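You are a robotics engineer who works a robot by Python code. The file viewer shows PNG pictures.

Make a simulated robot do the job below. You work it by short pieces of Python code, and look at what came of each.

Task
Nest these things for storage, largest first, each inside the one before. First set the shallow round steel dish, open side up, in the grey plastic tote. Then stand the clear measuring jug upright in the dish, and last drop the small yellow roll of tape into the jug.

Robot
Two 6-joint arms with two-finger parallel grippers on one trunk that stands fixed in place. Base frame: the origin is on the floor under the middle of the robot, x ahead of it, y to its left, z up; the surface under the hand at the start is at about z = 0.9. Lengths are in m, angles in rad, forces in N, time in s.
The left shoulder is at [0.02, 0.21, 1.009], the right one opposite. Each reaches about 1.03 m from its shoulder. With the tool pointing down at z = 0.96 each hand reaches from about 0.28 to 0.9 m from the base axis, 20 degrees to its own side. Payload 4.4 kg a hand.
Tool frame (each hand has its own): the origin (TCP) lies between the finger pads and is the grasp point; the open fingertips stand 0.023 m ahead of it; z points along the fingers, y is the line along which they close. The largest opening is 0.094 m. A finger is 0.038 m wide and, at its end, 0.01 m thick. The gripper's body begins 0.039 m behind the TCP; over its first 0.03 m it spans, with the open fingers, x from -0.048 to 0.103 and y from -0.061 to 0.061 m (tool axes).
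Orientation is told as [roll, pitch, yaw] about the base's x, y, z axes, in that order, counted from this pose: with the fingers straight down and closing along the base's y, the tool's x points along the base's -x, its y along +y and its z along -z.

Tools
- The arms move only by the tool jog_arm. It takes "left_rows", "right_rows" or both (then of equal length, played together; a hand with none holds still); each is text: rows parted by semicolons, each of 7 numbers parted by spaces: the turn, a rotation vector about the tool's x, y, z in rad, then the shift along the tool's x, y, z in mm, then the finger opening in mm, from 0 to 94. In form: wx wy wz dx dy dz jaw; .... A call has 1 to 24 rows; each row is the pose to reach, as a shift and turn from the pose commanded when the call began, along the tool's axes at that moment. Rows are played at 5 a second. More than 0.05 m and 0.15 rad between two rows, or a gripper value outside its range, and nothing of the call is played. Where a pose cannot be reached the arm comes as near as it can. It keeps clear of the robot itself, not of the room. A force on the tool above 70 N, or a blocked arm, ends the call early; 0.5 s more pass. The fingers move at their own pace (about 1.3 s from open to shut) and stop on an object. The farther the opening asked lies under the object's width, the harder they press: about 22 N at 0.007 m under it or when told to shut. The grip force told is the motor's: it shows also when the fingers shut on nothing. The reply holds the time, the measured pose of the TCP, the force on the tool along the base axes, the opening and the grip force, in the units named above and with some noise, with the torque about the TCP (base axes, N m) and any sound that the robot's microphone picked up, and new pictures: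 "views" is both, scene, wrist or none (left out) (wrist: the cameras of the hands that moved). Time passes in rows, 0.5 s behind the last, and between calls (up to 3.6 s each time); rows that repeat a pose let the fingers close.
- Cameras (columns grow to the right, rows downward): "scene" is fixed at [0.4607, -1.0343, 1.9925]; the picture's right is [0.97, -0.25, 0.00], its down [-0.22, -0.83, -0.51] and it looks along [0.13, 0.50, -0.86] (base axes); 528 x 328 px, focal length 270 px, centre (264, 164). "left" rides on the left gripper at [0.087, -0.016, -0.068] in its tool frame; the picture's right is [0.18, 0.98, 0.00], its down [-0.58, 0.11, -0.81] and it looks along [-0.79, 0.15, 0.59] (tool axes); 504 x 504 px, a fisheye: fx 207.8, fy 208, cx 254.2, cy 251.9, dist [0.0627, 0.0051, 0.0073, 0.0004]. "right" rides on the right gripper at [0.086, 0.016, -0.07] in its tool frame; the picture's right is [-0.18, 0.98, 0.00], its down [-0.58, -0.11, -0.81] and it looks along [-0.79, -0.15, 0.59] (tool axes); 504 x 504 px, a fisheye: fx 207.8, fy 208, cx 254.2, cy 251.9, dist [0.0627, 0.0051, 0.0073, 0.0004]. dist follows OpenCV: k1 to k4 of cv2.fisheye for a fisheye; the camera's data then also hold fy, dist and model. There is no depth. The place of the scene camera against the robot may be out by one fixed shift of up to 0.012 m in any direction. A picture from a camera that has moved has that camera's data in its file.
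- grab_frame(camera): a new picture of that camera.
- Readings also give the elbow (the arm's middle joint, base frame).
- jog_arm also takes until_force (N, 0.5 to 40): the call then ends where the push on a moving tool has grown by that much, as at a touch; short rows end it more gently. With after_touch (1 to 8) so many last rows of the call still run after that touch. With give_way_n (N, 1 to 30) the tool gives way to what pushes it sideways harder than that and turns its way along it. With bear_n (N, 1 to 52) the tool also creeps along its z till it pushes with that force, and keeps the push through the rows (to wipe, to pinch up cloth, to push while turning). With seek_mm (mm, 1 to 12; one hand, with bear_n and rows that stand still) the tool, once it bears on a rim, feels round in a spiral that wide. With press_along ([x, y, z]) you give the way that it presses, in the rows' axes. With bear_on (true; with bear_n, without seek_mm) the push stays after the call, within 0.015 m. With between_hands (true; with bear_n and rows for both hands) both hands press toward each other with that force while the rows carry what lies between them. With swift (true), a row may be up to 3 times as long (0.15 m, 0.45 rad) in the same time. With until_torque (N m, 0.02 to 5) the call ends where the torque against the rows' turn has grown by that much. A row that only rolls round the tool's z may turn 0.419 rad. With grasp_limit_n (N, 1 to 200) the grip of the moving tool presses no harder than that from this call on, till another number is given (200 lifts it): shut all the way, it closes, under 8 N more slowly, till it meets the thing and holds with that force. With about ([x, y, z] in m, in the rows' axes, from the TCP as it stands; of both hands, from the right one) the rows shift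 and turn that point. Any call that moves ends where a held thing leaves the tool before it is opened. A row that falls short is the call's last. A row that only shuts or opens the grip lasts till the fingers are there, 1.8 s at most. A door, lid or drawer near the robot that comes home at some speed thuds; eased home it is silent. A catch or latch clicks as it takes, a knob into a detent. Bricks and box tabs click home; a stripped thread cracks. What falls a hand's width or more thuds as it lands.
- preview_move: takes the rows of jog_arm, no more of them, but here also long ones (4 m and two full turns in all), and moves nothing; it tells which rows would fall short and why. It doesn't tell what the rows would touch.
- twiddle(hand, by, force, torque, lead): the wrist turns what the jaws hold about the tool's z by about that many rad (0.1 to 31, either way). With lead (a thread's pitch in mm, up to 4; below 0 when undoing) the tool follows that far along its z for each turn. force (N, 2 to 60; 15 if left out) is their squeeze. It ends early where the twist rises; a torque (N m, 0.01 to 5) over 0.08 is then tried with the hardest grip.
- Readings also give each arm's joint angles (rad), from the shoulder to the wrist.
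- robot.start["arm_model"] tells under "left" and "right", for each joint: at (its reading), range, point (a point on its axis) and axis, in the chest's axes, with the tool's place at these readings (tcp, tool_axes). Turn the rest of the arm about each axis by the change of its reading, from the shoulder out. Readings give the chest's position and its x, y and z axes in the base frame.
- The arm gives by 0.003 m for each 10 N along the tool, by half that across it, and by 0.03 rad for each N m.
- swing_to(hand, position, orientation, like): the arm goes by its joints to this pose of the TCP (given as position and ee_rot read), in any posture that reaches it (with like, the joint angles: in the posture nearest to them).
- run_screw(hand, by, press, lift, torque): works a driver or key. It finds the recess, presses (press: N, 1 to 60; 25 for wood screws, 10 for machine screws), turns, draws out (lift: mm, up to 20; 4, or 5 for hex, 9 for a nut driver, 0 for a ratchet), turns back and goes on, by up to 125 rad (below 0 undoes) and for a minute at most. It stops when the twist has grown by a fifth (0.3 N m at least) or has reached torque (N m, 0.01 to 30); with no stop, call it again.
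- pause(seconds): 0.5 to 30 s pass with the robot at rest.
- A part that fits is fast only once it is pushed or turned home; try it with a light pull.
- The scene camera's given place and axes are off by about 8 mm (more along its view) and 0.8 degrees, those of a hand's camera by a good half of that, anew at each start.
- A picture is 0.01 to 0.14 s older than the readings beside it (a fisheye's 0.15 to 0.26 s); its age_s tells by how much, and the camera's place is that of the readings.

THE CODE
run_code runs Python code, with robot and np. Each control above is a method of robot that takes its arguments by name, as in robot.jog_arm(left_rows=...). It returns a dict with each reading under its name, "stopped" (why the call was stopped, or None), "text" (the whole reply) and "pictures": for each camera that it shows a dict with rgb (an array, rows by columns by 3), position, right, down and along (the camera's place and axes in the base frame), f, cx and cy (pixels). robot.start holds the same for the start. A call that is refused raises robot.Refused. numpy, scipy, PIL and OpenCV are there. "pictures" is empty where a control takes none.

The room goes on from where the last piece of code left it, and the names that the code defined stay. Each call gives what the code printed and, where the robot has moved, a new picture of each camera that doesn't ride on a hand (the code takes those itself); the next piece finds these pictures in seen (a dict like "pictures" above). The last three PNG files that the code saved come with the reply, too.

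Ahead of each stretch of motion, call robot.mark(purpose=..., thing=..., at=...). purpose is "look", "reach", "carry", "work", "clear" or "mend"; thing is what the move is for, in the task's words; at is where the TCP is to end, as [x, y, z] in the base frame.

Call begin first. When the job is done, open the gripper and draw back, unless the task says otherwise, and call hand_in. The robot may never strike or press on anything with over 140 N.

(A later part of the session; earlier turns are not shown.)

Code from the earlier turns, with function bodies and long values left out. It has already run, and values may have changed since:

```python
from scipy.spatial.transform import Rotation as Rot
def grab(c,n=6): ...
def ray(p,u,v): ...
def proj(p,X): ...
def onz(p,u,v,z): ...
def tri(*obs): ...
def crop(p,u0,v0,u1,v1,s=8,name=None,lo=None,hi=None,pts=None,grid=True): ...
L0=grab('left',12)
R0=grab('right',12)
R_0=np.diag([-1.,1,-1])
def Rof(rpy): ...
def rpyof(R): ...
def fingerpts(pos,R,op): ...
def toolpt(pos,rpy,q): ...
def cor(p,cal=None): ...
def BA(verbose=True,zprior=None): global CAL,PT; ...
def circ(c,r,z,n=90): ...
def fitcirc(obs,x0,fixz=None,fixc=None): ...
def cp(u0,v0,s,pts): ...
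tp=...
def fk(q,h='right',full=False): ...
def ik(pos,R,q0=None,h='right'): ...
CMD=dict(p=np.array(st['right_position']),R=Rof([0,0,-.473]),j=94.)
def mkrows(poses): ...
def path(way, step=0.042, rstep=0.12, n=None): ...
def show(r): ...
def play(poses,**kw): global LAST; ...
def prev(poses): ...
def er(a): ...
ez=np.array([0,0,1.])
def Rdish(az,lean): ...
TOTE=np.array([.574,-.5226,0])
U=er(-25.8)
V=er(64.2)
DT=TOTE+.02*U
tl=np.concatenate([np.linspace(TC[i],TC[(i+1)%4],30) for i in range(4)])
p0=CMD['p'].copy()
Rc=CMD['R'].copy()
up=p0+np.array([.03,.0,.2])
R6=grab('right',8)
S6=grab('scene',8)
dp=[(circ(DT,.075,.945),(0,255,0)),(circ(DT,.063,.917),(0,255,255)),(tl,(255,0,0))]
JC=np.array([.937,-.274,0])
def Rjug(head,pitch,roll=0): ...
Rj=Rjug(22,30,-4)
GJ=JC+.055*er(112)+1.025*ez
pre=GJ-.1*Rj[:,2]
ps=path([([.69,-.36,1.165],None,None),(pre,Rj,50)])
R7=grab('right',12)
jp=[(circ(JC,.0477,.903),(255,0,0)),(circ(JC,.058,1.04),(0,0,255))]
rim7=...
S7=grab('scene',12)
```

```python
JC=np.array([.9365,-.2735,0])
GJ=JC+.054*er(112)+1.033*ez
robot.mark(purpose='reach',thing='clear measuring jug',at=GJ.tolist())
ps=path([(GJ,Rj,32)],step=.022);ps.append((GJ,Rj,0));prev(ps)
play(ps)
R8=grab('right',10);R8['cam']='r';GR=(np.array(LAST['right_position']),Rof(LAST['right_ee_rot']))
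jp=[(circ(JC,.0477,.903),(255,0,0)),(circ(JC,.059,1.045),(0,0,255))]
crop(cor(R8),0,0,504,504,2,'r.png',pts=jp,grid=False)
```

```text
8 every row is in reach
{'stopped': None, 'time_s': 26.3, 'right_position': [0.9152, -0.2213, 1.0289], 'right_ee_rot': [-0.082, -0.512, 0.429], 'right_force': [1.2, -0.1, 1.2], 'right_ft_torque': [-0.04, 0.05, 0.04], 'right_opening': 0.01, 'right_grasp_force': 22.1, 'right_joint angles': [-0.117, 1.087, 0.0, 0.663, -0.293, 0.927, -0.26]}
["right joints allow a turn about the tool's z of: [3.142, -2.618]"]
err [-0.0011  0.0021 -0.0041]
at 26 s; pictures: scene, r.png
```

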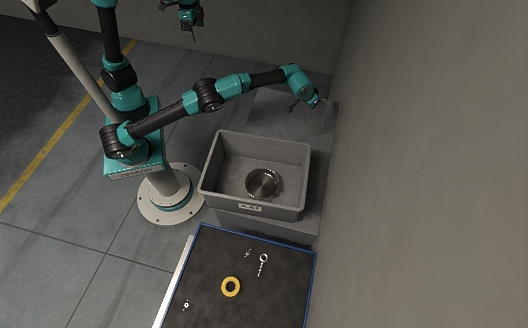

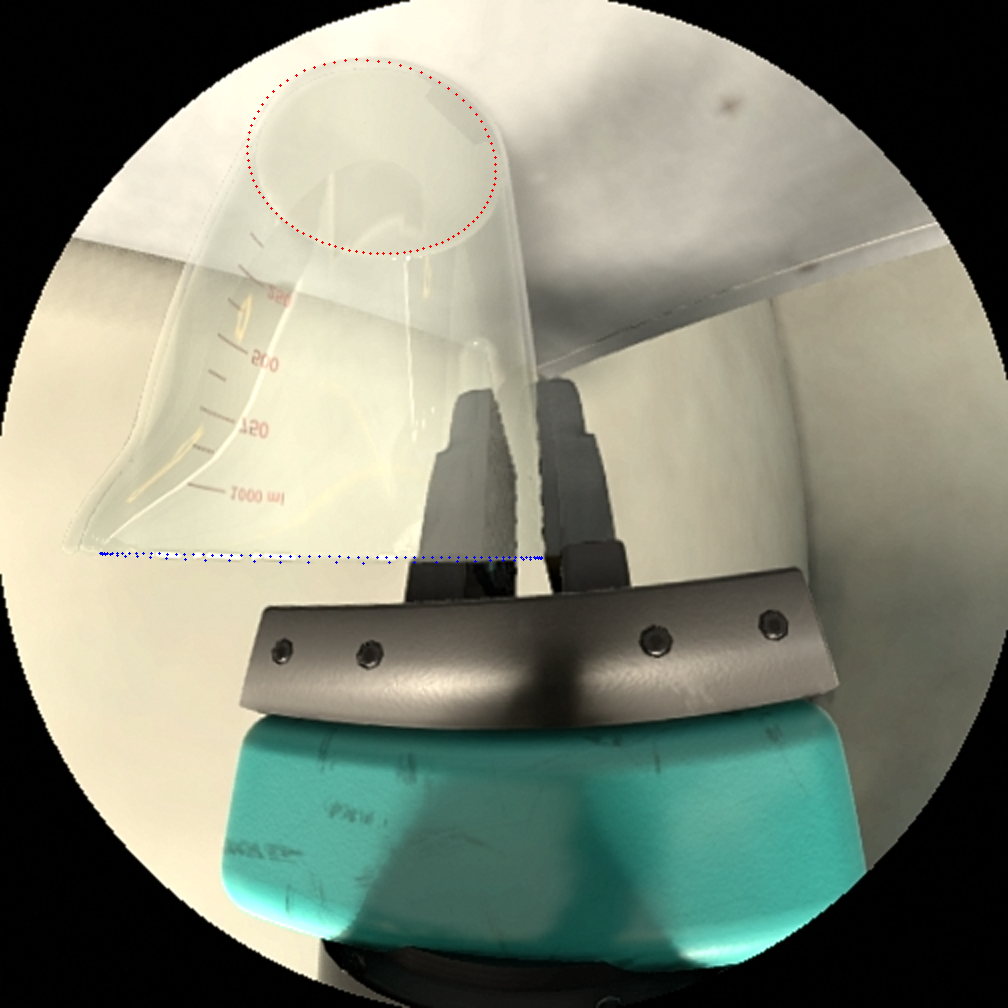

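```python
DT=np.array([.590,-.532,0])
rel=GR[1].T@(JC+.9*ez-GR[0])   # jug base centre in tool axes
Rq=Rjug(-5,30,-4);GQ=DT+.917*ez-Rq@rel;print(rel,GQ)
for p in [GQ,GQ+.2*ez]: print(ik(p,Rq))
w1=GJ+np.array([-.045,-.003,.10]);print(ik(w1,Rj),ik(np.array([.78,-.27,1.235]),Rjug(15,30,-4)))
robot.mark(purpose='carry',thing='clear measuring jug',at=GQ.tolist())
ps=path([(GJ+[-.004,0,.025],Rj,0),(w1,Rj,0)],step=.03);prev(ps)
play(ps)
R9=grab('right',10);R9['cam']='r'
q=dict(cor(R8));q['rgb']=R9['rgb'];crop(q,0,0,504,504,2,'r.png',pts=jp,grid=False)
```

```text
[ 0.0652 -0.047   0.1155] [ 0.5936 -0.4759  1.046 ]
(array([ 0.2485,  0.286 ,  0.    ,  2.0109, -0.9187,  0.3338,  0.5293]), np.float64(9.271442134385601e-09))
(array([ 0.0757,  0.1593,  0.    ,  1.6201, -0.4995,  0.8358,  0.1373]), np.float64(1.62280705856364e-12))
(array([-0.1628,  0.8892,  0.    ,  0.8175, -0.3068,  0.972 , -0.217 ]), np.float64(3.744145585747764e-09)) (array([-0.1882,  0.5925,  0.    ,  1.1167, -0.3942,  0.979 , -0.0403]), np.float64(2.8332302779068335e-13))
6 every row is in reach
{'stopped': None, 'time_s': 28.0, 'right_position': [0.8694, -0.223, 1.1282], 'right_ee_rot': [-0.079, -0.513, 0.427], 'right_force': [0.4, -0.4, -0.8], 'right_ft_torque': [0.06, 0.02, 0.01], 'right_opening': 0.0099, 'right_grasp_force': 22.5, 'right_joint angles': [-0.164, 0.887, 0.0, 0.836, -0.309, 0.967, -0.215]}
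["right joints allow a turn about the tool's z of: [3.142, -2.793]"]
err [-0.0019  0.0034 -0.0048]
at 28 s; pictures: scene, r.png
```

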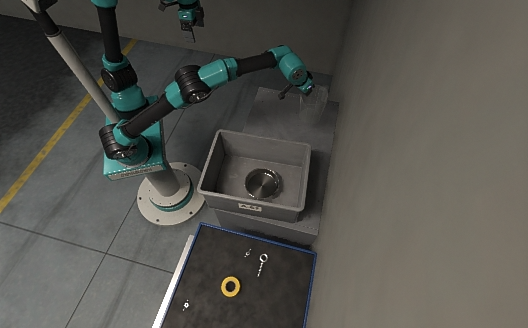

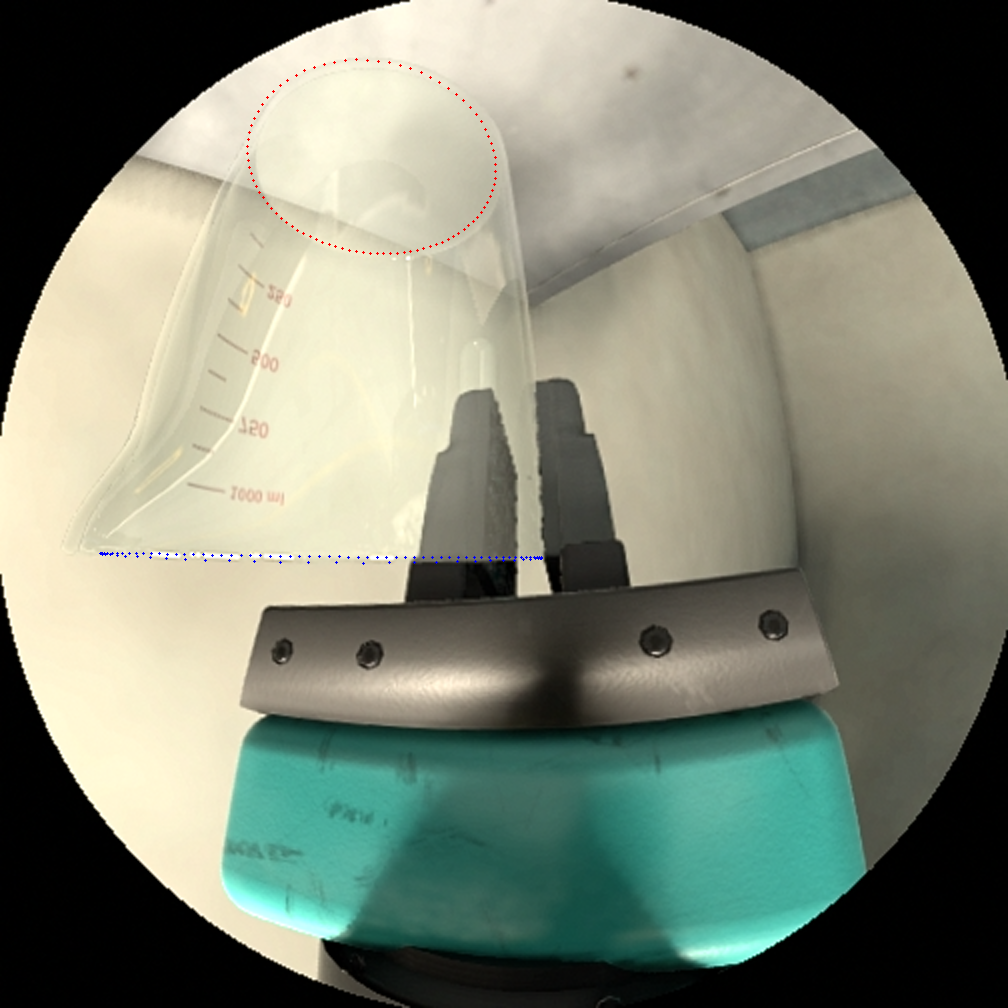

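```python
rel=GR[1].T@(JC+.0012*er(112)+.9*ez-GR[0])
Rq=Rjug(-12,30,-4);GQ=DT+.917*ez-Rq@rel;print(GQ,ik(GQ,Rq))
robot.mark(purpose='carry',thing='clear measuring jug',at=GQ.tolist())
ps=path([([.78,-.275,1.24],None,0),([.64,-.425,1.25],None,0),([GQ[0],GQ[1],1.195],Rq,0),(GQ+.06*ez,Rq,0)],step=.032);prev(ps)
for p,R,j in ps:
    b=p+R@rel;print(np.round([(b-TOTE)@U,(b-TOTE)@V,b[2]],3),end=' ')
play(ps)
R10=grab('right',10);R10['cam']='r'
b=np.array(LAST['right_position'])+Rof(LAST['right_ee_rot'])@rel;print('base',b)
crop(cor(R10),60,0,340,200,4,'r.png',pts=[(circ(DT,.075,.945),(0,255,0)),(circ(DT,.063,.917),(0,255,255)),(circ(b,.0477,b[2]+.003),(255,0,0))])
S10=grab('scene',8);S10['cam']='s'
crop(cor(S10),170,90,330,240,7,'s.png')
```

```text
[ 0.6002 -0.478   1.046 ] (array([ 0.2474,  0.299 ,  0.    ,  2.0129, -1.0782,  0.3705,  0.79  ]), np.float64(2.8034806613097487e-15))
22 every row is in reach
[0.176 0.356 1.012] [0.167 0.347 1.031] [0.155 0.333 1.056] [0.142 0.316 1.078] [0.13  0.299 1.096] [0.119 0.281 1.108] [0.107 0.261 1.112] [0.096 0.239 1.114] [0.085 0.213 1.116] [0.075 0.185 1.118] [0.065 0.156 1.119] [0.056 0.128 1.12 ] [0.048 0.1   1.121] [0.04  0.074 1.121] [0.033 0.05  1.118] [0.026 0.023 1.102] [0.02  0.003 1.08 ] [ 0.018 -0.001  1.058] [ 0.018 -0.001  1.034] [ 0.018 -0.001  1.007] [ 0.018 -0.001  0.986] [ 0.018 -0.001  0.977] {'stopped': None, 'time_s': 32.7, 'right_position': [0.6012, -0.4763, 1.1065], 'right_ee_rot': [-0.086, -0.517, -0.161], 'right_force': [0.2, -1.0, -1.9], 'right_ft_torque': [0.07, -0.02, -0.03], 'right_opening': 0.0099, 'right_grasp_force': 22.4, 'right_joint angles': [0.178, 0.246, 0.0, 1.909, -0.827, 0.51, 0.555]}
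["right joints allow a turn about the tool's z of: [2.443, -3.491]"]
err [0.001  0.0017 0.0005]
base [ 0.5906 -0.5309  0.9778]
at 33 s; pictures: scene, r.png, s.png
```

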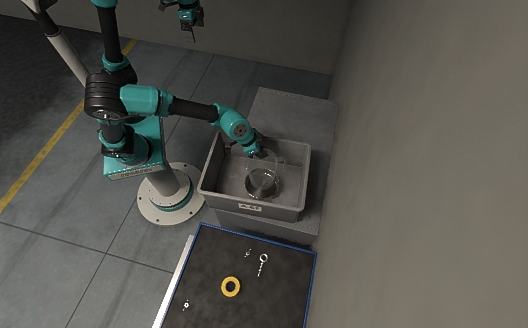

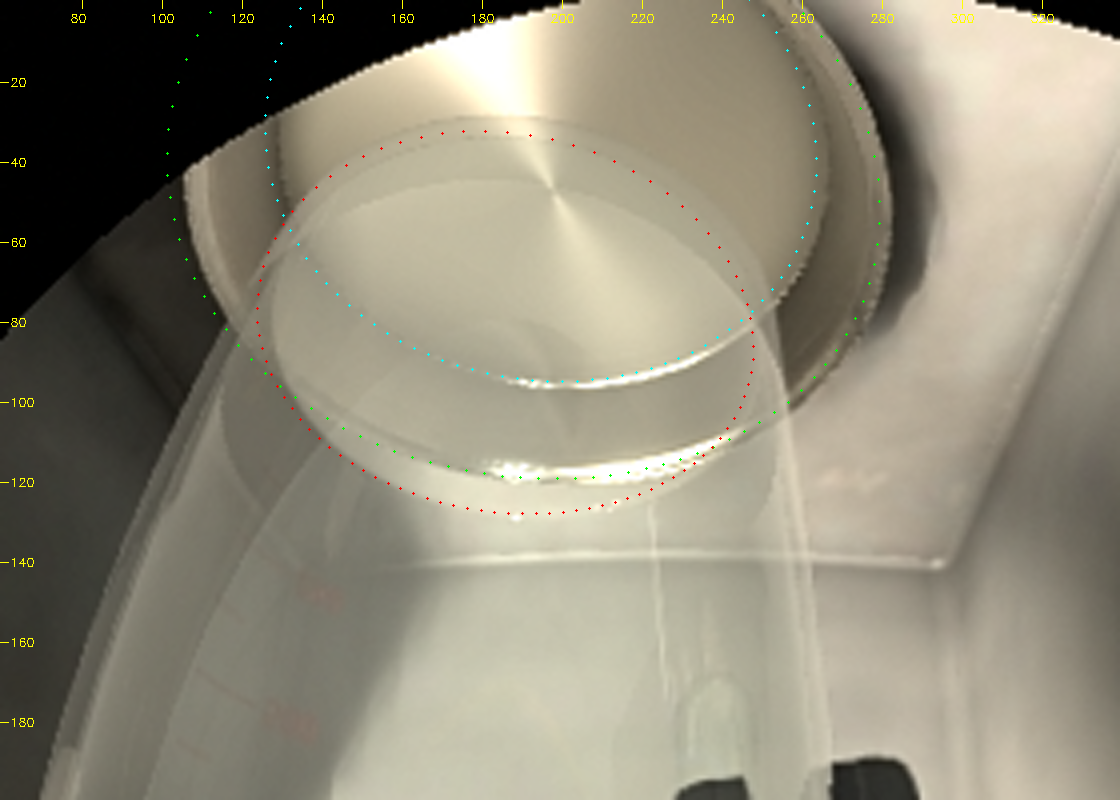

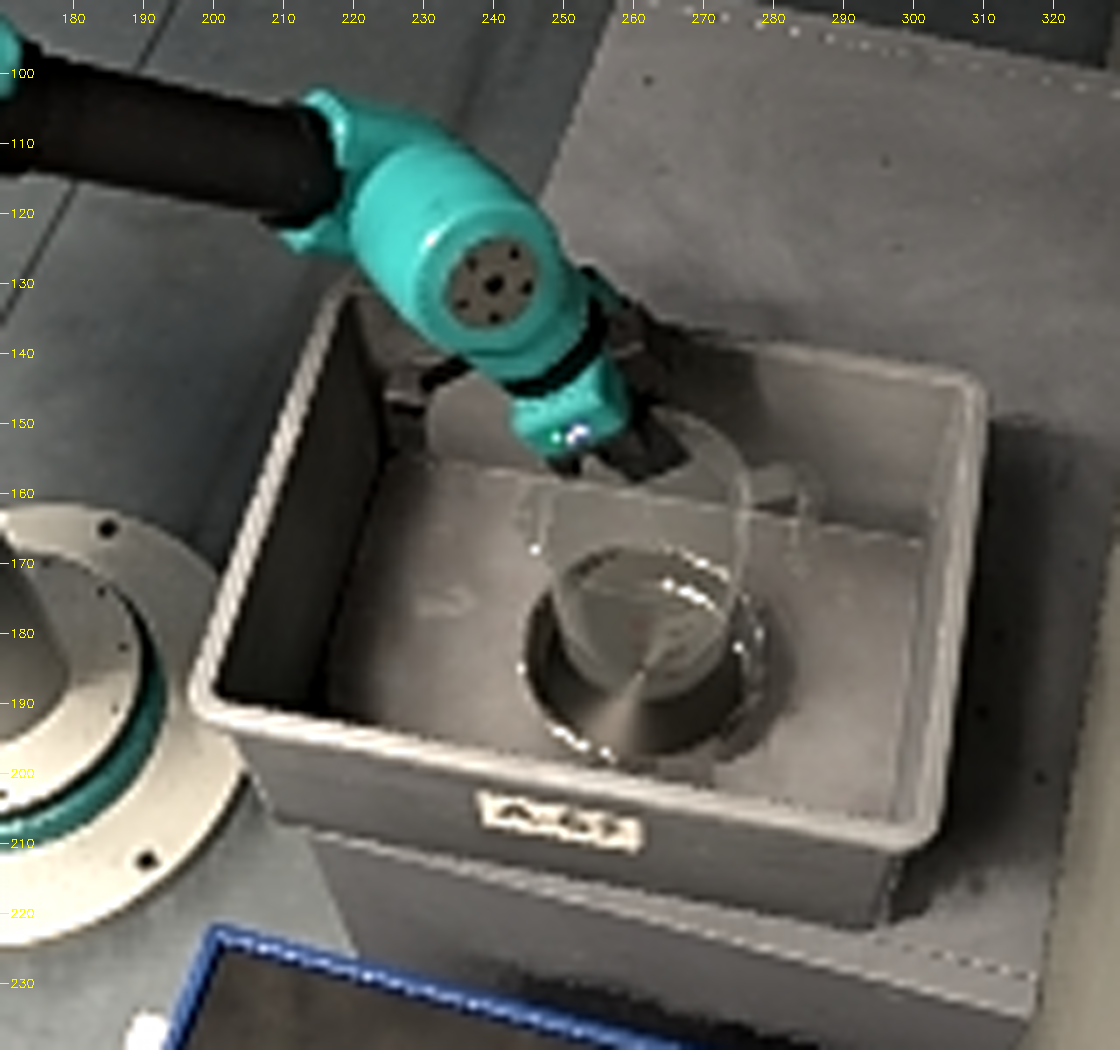

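```python
r=play(path([(GQ+.011*ez,Rq,0)],step=.02))
if not r['stopped']:
    r=play([(GQ+z*ez,Rq,0) for z in np.arange(.008,-.013,-.0025)],until_force=2.5)
R11=grab('right',10);R11['cam']='r'
b=np.array(LAST['right_position'])+Rof(LAST['right_ee_rot'])@rel;print('base',b)
crop(cor(R11),0,0,504,330,2,'r.png',pts=[(circ(DT,.075,.945),(0,255,0)),(circ(b,.0477,b[2]+.003),(255,0,0)),(circ(b,.059,b[2]+.145),(0,0,255))])
S11=grab('scene',8);S11['cam']='s'
crop(cor(S11),170,90,330,240,7,'s.png')
```

```text
{'stopped': None, 'time_s': 33.9, 'right_position': [0.5992, -0.4763, 1.0562], 'right_ee_rot': [-0.086, -0.517, -0.163], 'right_force': [0.3, 0.3, -2.2], 'right_ft_torque': [0.07, -0.04, -0.02], 'right_opening': 0.0096, 'right_grasp_force': 21.6, 'right_joint angles': [0.232, 0.288, 0.0, 1.997, -1.016, 0.398, 0.728]}
["right joints allow a turn about the tool's z of: [2.269, -3.665]"]
err [-0.001   0.0017 -0.0008]
{'stopped': "stopped in row 5 (right hand): the force on the tool changed by as much as was asked; the commanded pose now lies on the row's line, as far along as the tool got", 'time_s': 35.5, 'right_position': [0.5997, -0.4768, 1.048], 'right_ee_rot': [-0.086, -0.519, -0.161], 'right_force': [0.0, 0.2, 0.3], 'right_ft_torque': [0.06, -0.05, 0.0], 'right_opening': 0.0096, 'right_grasp_force': 21.9, 'right_joint angles': [0.243, 0.298, 0.0, 2.011, -1.065, 0.379, 0.771]}
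["right joints allow a turn about the tool's z of: [2.269, -3.665]", "stopped in row 5 (right hand): the force on the tool changed by as much as was asked; the commanded pose now lies on the row's line, as far along as the tool got"]
err [-0.0005  0.0012  0.014 ]
base [ 0.5893 -0.5314  0.9193]
at 35 s; pictures: scene, r.png, s.png
```

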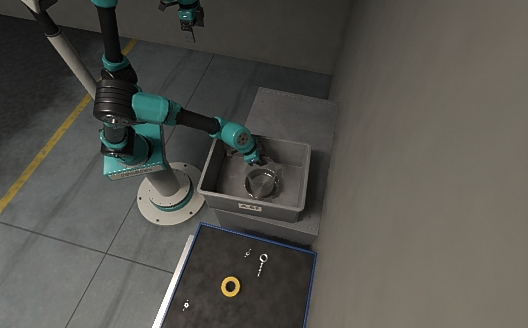

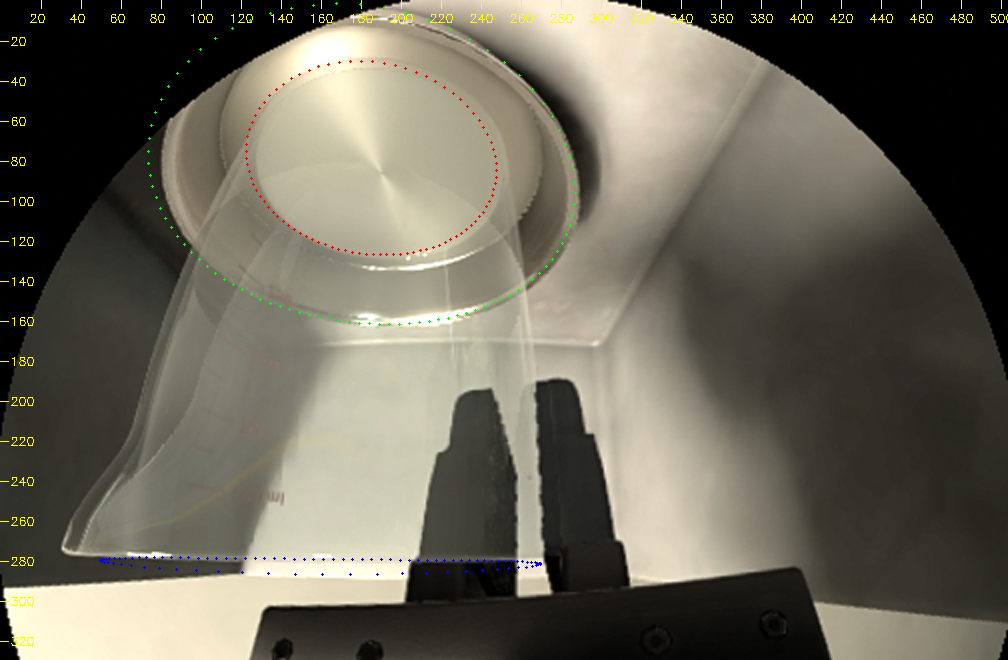

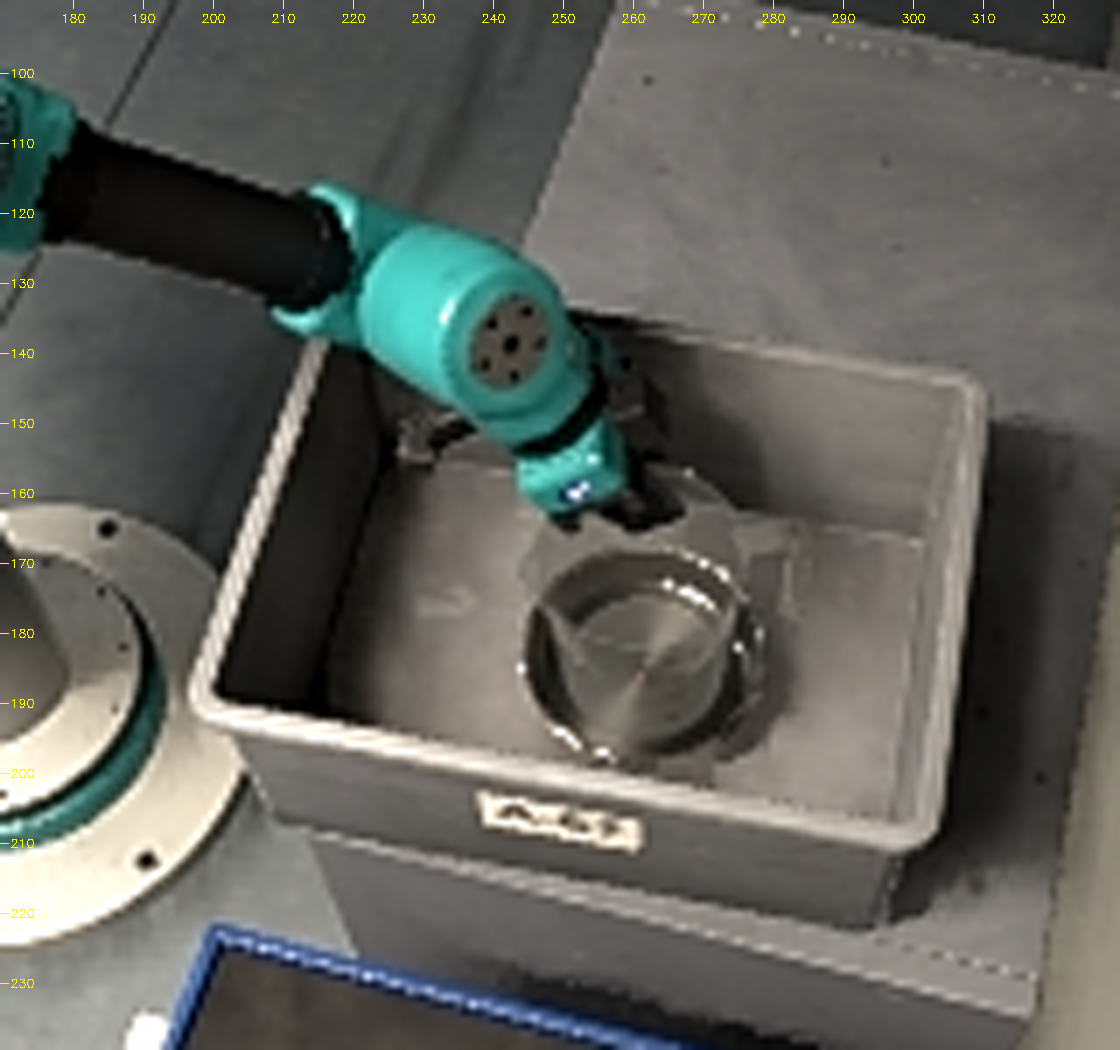

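```python
p0=CMD['p'].copy();Rc=CMD['R'].copy()
up=p0+np.array([-.03,-.02,.115])
robot.mark(purpose='clear',thing='clear measuring jug',at=up.tolist())
CMD['j']=30
ps=[(p0,Rc,30)]+path([(p0+[-.006,.001,.065],Rc,30),(up,Rjug(-17,22,-2),36)],step=.03)
play(ps)
R12=grab('right',10);R12['cam']='r'
S12=grab('scene',10);S12['cam']='s'
jp=[(circ(DT,.075,.945),(0,255,0)),(circ(DT,.0477,.921),(255,0,0)),(circ(DT,.059,1.063),(0,0,255))]
crop(cor(R12),100,0,360,240,4,'r.png',pts=jp)
crop(cor(S12),230,140,300,210,14,'s.png',pts=jp)
# tape thickness from the first view
print(fitcirc(tp,[.386,-.9,.975,.035]))
t1=fitcirc(tp,[.386,-.9,.975,.035])
for z in (.953,.955,.957,.959): print(z,[round(np.linalg.norm(onz(cor(R0),u,v,z)[:2]-t1[0][:2]),4) for u,v in cp(80,130,10,[(325,297),(370,280),(420,290)])])
# finger back profile
P_,R_=np.array([0.5997, -0.4768, 1.048]),Rof([-0.086, -0.519, -0.161]);c=cor(R11)
for u,v in cp(0,0,2,[(575,385),(583,432),(595,436),(610,541),(624,543),(630,585),(458,398),(447,450),(436,455),(420,560),(407,600)]):
    o=R_.T@(c['position']-P_);d=R_.T@ray(c,u,v);print(o+d*(.019-o[0])/d[0])
```

```text
{'stopped': None, 'time_s': 38.0, 'right_position': [0.5717, -0.4943, 1.1625], 'right_ee_rot': [-0.041, -0.379, -0.286], 'right_force': [0.6, 0.8, 0.0], 'right_ft_torque': [-0.01, -0.04, 0.0], 'right_opening': 0.0355, 'right_grasp_force': 0.1, 'right_joint angles': [0.154, 0.199, 0.0, 1.745, -0.567, 0.822, 0.389]}
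["right joints allow a turn about the tool's z of: [2.618, -3.316]"]
err [ 0.002   0.0025 -0.0005]
(array([ 0.3865, -0.9043,  0.9755,  0.0329]), np.float64(0.22541322511785108))
0.953 [np.float64(0.0311), np.float64(0.0306), np.float64(0.0295)]
0.955 [np.float64(0.0313), np.float64(0.0317), np.float64(0.0311)]
0.957 [np.float64(0.0316), np.float64(0.0328), np.float64(0.0327)]
0.959 [np.float64(0.032), np.float64(0.034), np.float64(0.0343)]
[0.019  0.0156 0.0183]
[0.019  0.0156 0.0018]
[0.019  0.018  0.0002]
[ 0.019   0.0175 -0.0256]
[ 0.019   0.0199 -0.0263]
[ 0.019   0.0197 -0.0343]
[ 0.019  -0.0136  0.0197]
[ 0.019  -0.0145  0.0016]
[ 0.019  -0.017   0.0005]
[ 0.019  -0.0171 -0.026 ]
[ 0.019  -0.0186 -0.034 ]
at 38 s; pictures: scene, r.png, s.png
```

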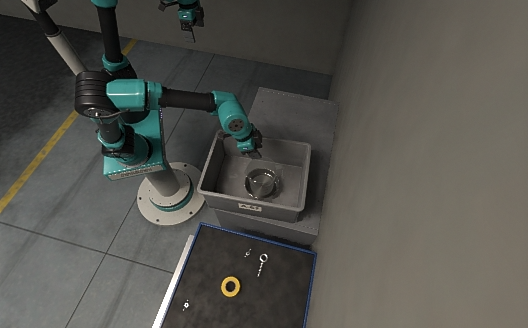

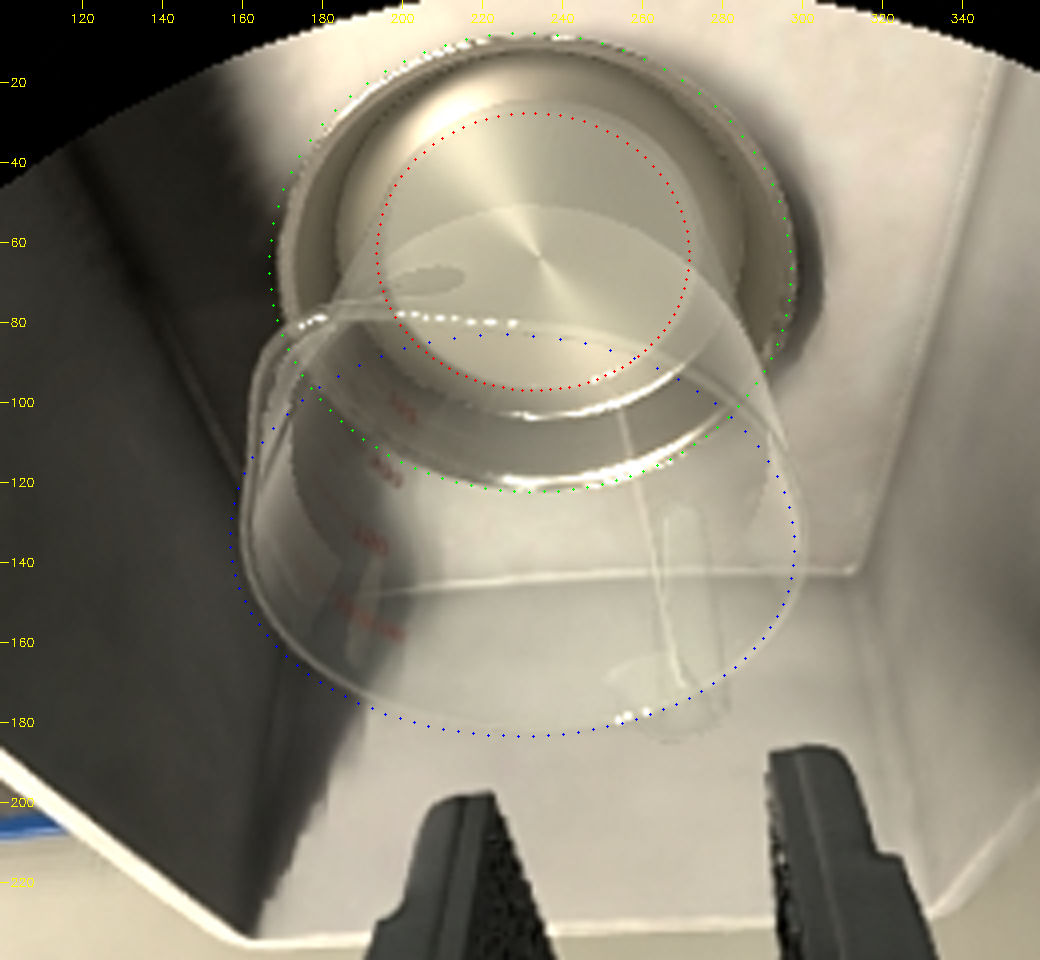

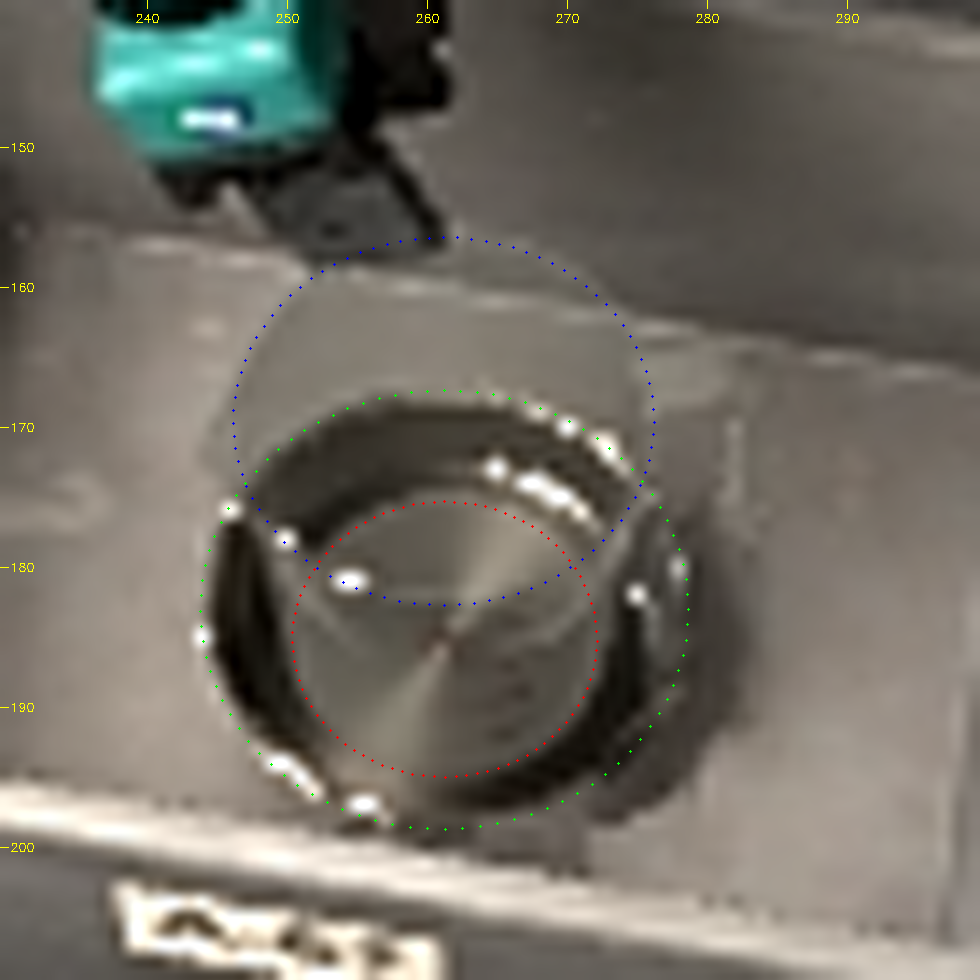

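```python
Rt=Rjug(-45,0,0);GT=np.array([.3865,-.9043,.983])
ps=path([([.47,-.73,1.165],None,None),(GT+.075*ez,Rt,86)]);prev(ps)
for p,R,j in ps:
    c=p+R@np.array([.103,.016,-.04]);print(np.round([(p-TOTE)@V,p[2],(c-TOTE)@V,c[2]],3),end=' ')
robot.mark(purpose='reach',thing='small yellow roll of tape',at=GT.tolist())
play(ps)
R13=grab('right',10);R13['cam']='r'
crop(cor(R13),180,70,340,230,6,'r.png',pts=[(circ(GT,.033,.9755),(255,0,0)),(circ(GT,.033,.957),(0,0,255))])
```

```text
15 every row is in reach
[0.01  1.163 0.01  1.162] [-0.017  1.164 -0.014  1.165] [-0.055  1.164 -0.048  1.169] [-0.092  1.165 -0.081  1.173] [-0.129  1.165 -0.113  1.176] [-0.164  1.165 -0.145  1.179] [-0.199  1.165 -0.176  1.183] [-0.234  1.165 -0.206  1.186] [-0.267  1.16  -0.236  1.185] [-0.3    1.148 -0.265  1.176] [-0.333  1.131 -0.294  1.161] [-0.364  1.109 -0.322  1.143] [-0.395  1.084 -0.349  1.121] [-0.416  1.066 -0.368  1.105] [-0.425  1.058 -0.376  1.098] {'stopped': None, 'time_s': 41.4, 'right_position': [0.3853, -0.9037, 1.0589], 'right_ee_rot': [0.001, -0.005, -0.786], 'right_force': [-0.4, -0.2, 0.7], 'right_ft_torque': [0.01, -0.01, 0.02], 'right_opening': 0.0847, 'right_grasp_force': 0.0, 'right_joint angles': [0.902, 0.654, 0.0, 0.785, -0.216, 1.422, -0.117]}
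["right joints allow a turn about the tool's z of: [2.967, -2.793]"]
err [-0.0012  0.0006  0.0009]
at 41 s; pictures: scene, r.png
```

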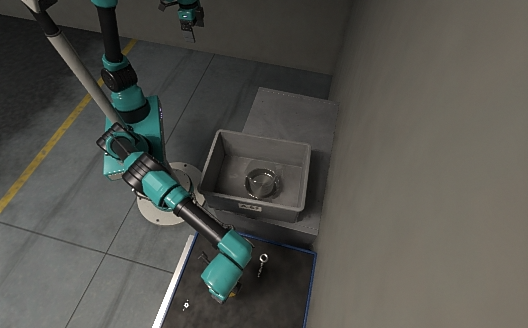

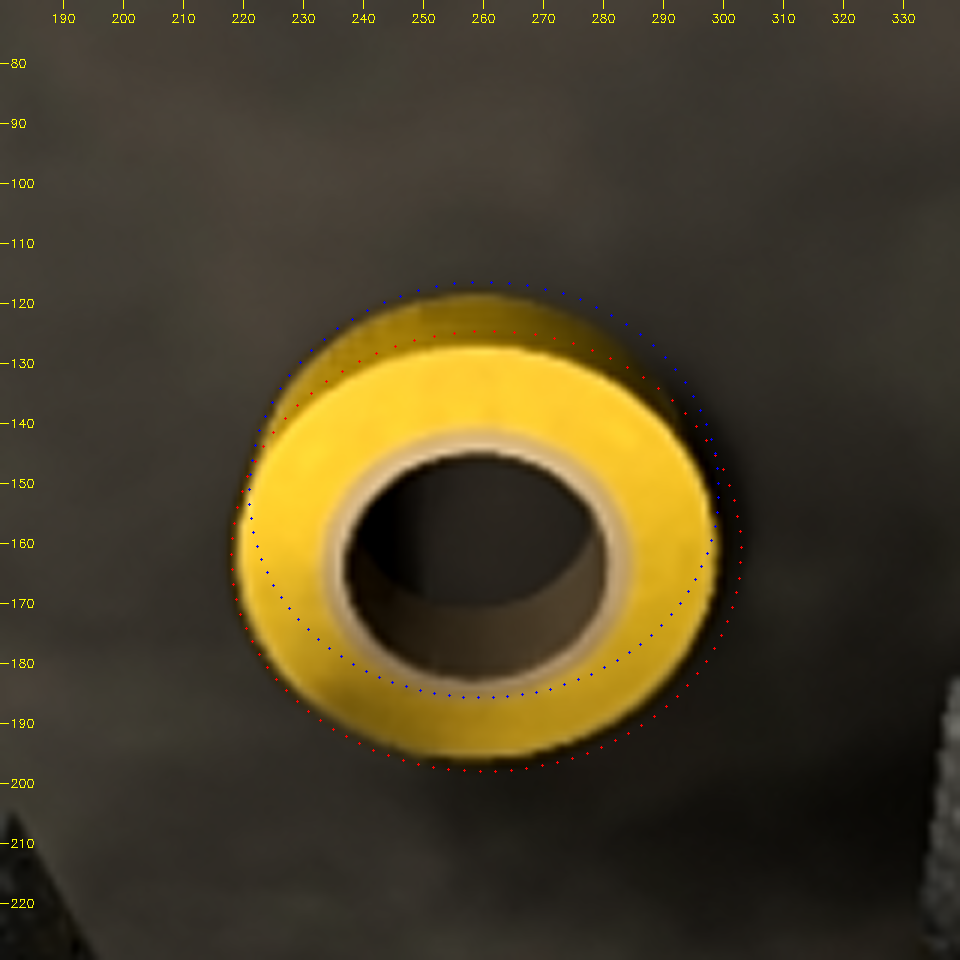

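```python
t13=cp(180,70,6,[(237,555),(258,460),(330,385),(410,353),(480,345),(570,360),(660,415),(708,490),(716,560),(690,655),(620,722),(540,752),(470,758),(380,742),(300,690),(252,625)])
t2=fitcirc(tp+[(R13,t13)],[.386,-.9,.975,.035]);print(t2)
GT=np.array([t2[0][0],t2[0][1],.983])
robot.mark(purpose='reach',thing='small yellow roll of tape',at=GT.tolist())
ps=path([(GT,Rt,82)],step=.022);ps.append((GT,Rt,48))
play(ps)
R14=grab('right',8);R14['cam']='r';GR2=(np.array(LAST['right_position']),Rof(LAST['right_ee_rot']))
tpp=[(circ(GR2[0],.031,t2[0][2]),(255,0,0)),(circ(GR2[0],.031,t2[0][2]-.019),(0,0,255))]
crop(cor(R14),150,120,380,310,4,'r.png',pts=tpp)
```

```text
(array([ 0.3861, -0.9056,  0.9735,  0.0317]), np.float64(0.4693443201598876))
{'stopped': None, 'time_s': 43.6, 'right_position': [0.3859, -0.906, 0.9831], 'right_ee_rot': [-0.006, 0.004, -0.791], 'right_force': [0.6, -0.9, -0.2], 'right_ft_torque': [-0.01, 0.01, 0.01], 'right_opening': 0.0611, 'right_grasp_force': 21.9, 'right_joint angles': [0.925, 0.693, 0.0, 0.902, -0.223, 1.272, -0.096]}
["right joints allow a turn about the tool's z of: [2.967, -2.793]"]
err [-0.0002 -0.0004  0.0001]
at 44 s; pictures: scene, r.png
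```

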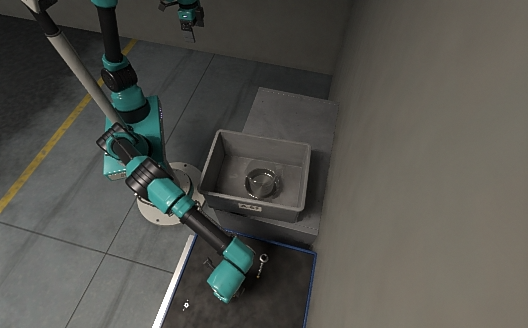

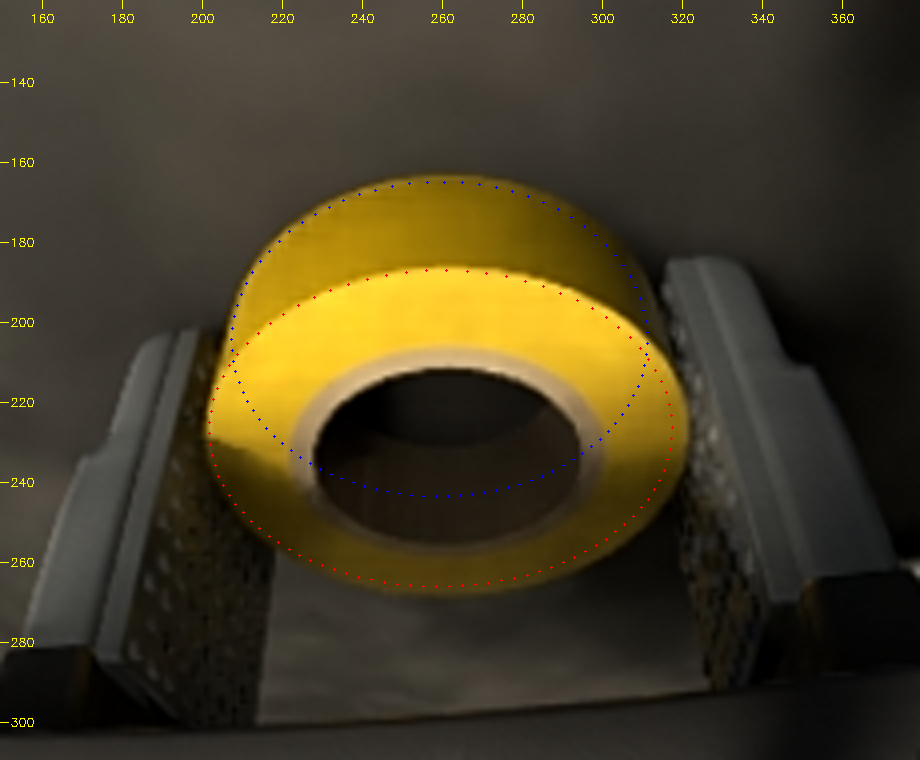

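```python
JM=np.array([.5895,-.531,0]);Ru=Rjug(-26,0,0)
robot.mark(purpose='carry',thing='small yellow roll of tape',at=(JM+1.046*ez).tolist())
ps=path([(GT+[.003,.006,.05],None,48),([.45,-.78,1.15],None,48),([.555,-.595,1.155],None,48),(JM+1.118*ez,Ru,48)],step=.038);prev(ps)
for p,R,j in ps: print(np.round([(p-TOTE)@V,p[2]],3),end=' ')
play(ps)
R15=grab('right',10);R15['cam']='r'
S15=grab('scene',10);S15['cam']='s'
jp=[(circ(JM,.0477,.921),(255,0,0)),(circ(JM,.058,1.063),(0,0,255))]
crop(cor(R15),150,60,380,300,4,'r.png',pts=jp)
crop(cor(S15),220,120,310,210,11,'s.png',pts=jp)
```

```text
18 every row is in reach
[-0.426  0.993] [-0.423  1.017] [-0.416  1.046] [-0.399  1.074] [-0.375  1.102] [-0.346  1.126] [-0.315  1.143] [-0.285  1.15 ] [-0.256  1.151] [-0.224  1.153] [-0.19   1.154] [-0.156  1.154] [-0.122  1.155] [-0.089  1.155] [-0.058  1.153] [-0.029  1.138] [-0.009  1.124] [-0.001  1.118] {'stopped': None, 'time_s': 47.7, 'right_position': [0.5905, -0.5305, 1.1166], 'right_ee_rot': [0.0, 0.003, -0.461], 'right_force': [-0.4, -0.1, -0.5], 'right_ft_torque': [-0.01, 0.0, 0.02], 'right_opening': 0.0609, 'right_grasp_force': 21.6, 'right_joint angles': [0.234, 0.419, 0.0, 1.414, -0.36, 1.248, 0.332]}
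["right joints allow a turn about the tool's z of: [2.618, -3.316]"]
err [ 0.001   0.0005 -0.0014]
at 48 s; pictures: scene, r.png, s.png
```

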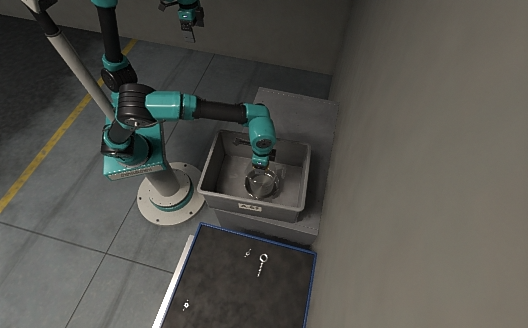

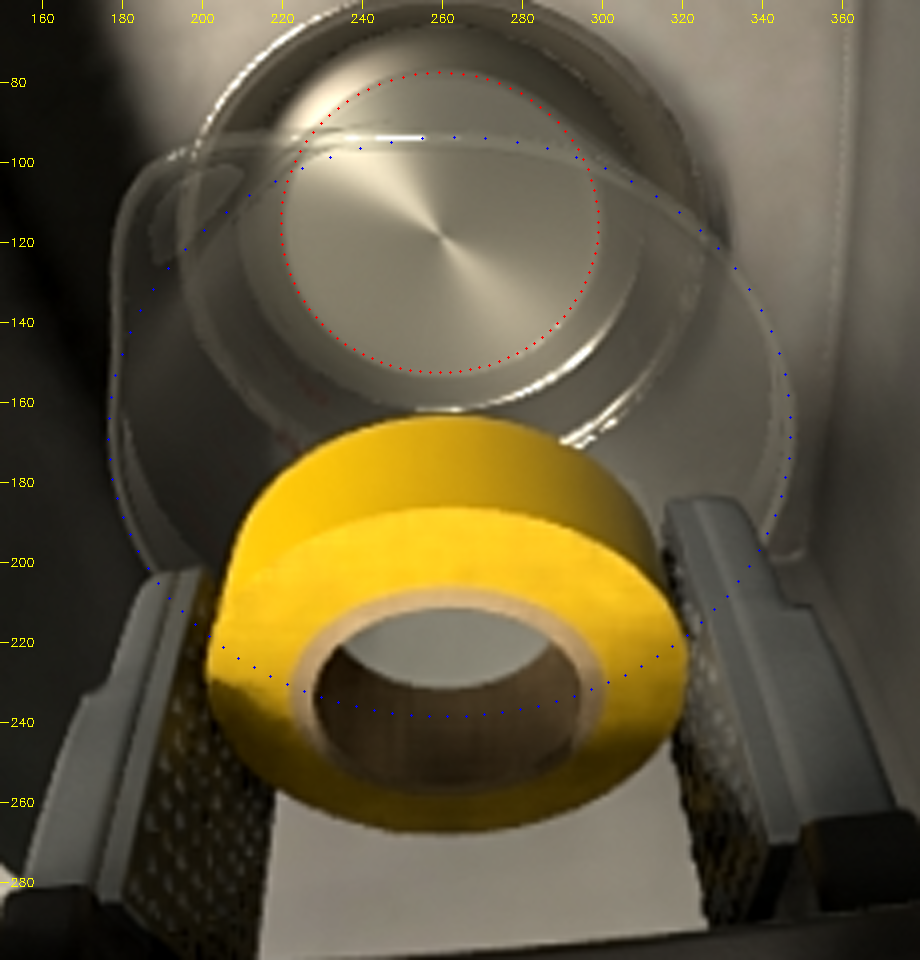

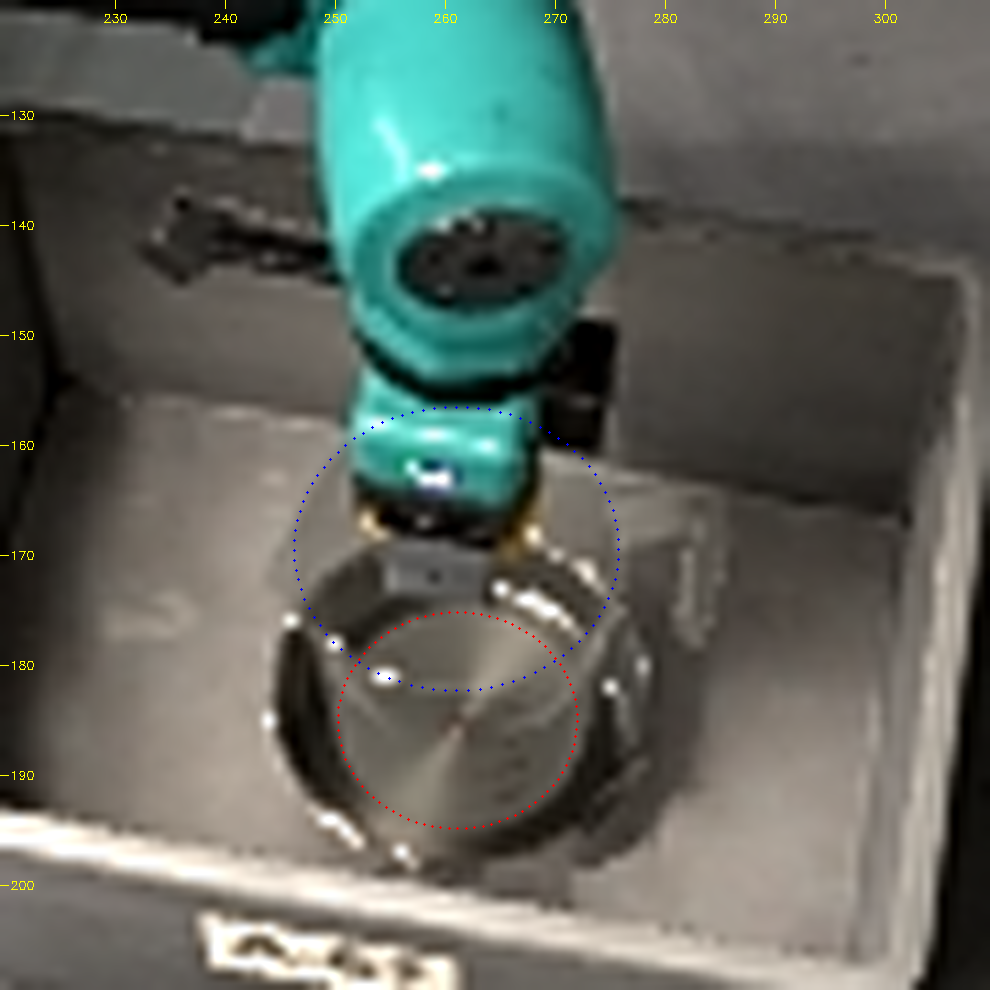

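```python
r=play(path([(JM+1.044*ez,Ru,48)],step=.015),until_force=4)
R16=grab('right',8);R16['cam']='r'
crop(cor(R16),80,60,440,320,3,'r.png',pts=jp)
```

```text
{'stopped': None, 'time_s': 51.0, 'right_position': [0.5899, -0.5298, 1.0429], 'right_ee_rot': [-0.001, 0.004, -0.461], 'right_force': [-0.6, 0.2, -0.6], 'right_ft_torque': [-0.02, -0.01, -0.01], 'right_opening': 0.0609, 'right_grasp_force': 22.0, 'right_joint angles': [0.274, 0.464, 0.0, 1.529, -0.384, 1.084, 0.356]}
["right joints allow a turn about the tool's z of: [2.618, -3.316]"]
err [ 0.0004  0.0012 -0.0011]
at 51 s; pictures: scene, r.png
```

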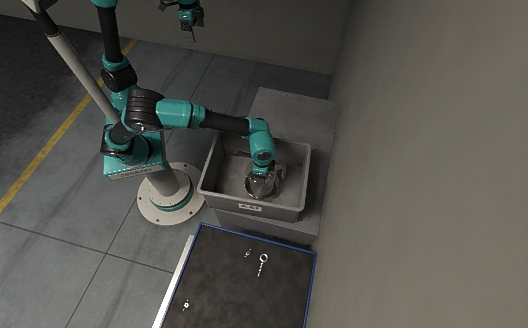

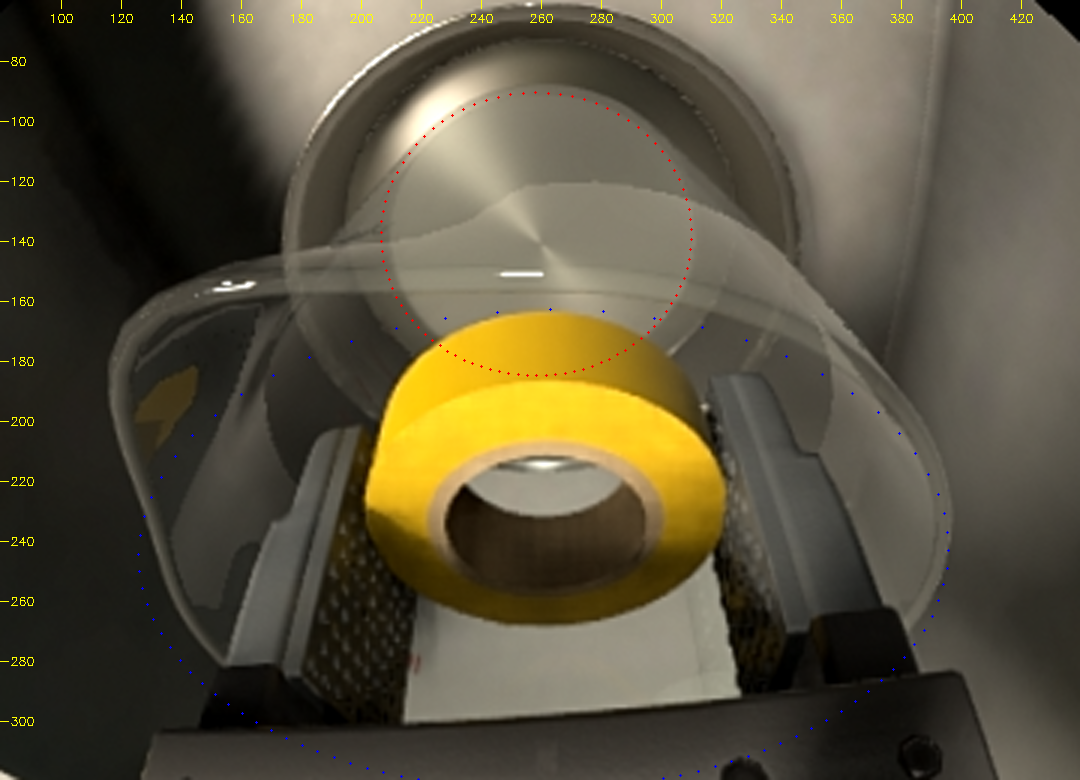

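```python
end=JM+np.array([-.05,.01,1.24])
robot.mark(purpose='clear',thing='small yellow roll of tape',at=end.tolist())
r=play([(CMD['p'].copy(),Ru,69)])
R17=grab('right',6);R17['cam']='r'
crop(cor(R17),80,60,440,320,3,'r.png',pts=jp)
```

```text
{'stopped': None, 'time_s': 51.6, 'right_position': [0.5899, -0.5298, 1.0432], 'right_ee_rot': [-0.002, 0.003, -0.455], 'right_force': [0.4, -0.6, 0.4], 'right_ft_torque': [0.02, 0.0, 0.04], 'right_opening': 0.0689, 'right_grasp_force': 0.0, 'right_joint angles': [0.274, 0.464, 0.0, 1.529, -0.384, 1.084, 0.351]}
["right joints allow a turn about the tool's z of: [2.618, -3.316]", 'heard: thud']
err [ 0.0004  0.0012 -0.0008]
at 52 s; pictures: scene, r.png
```

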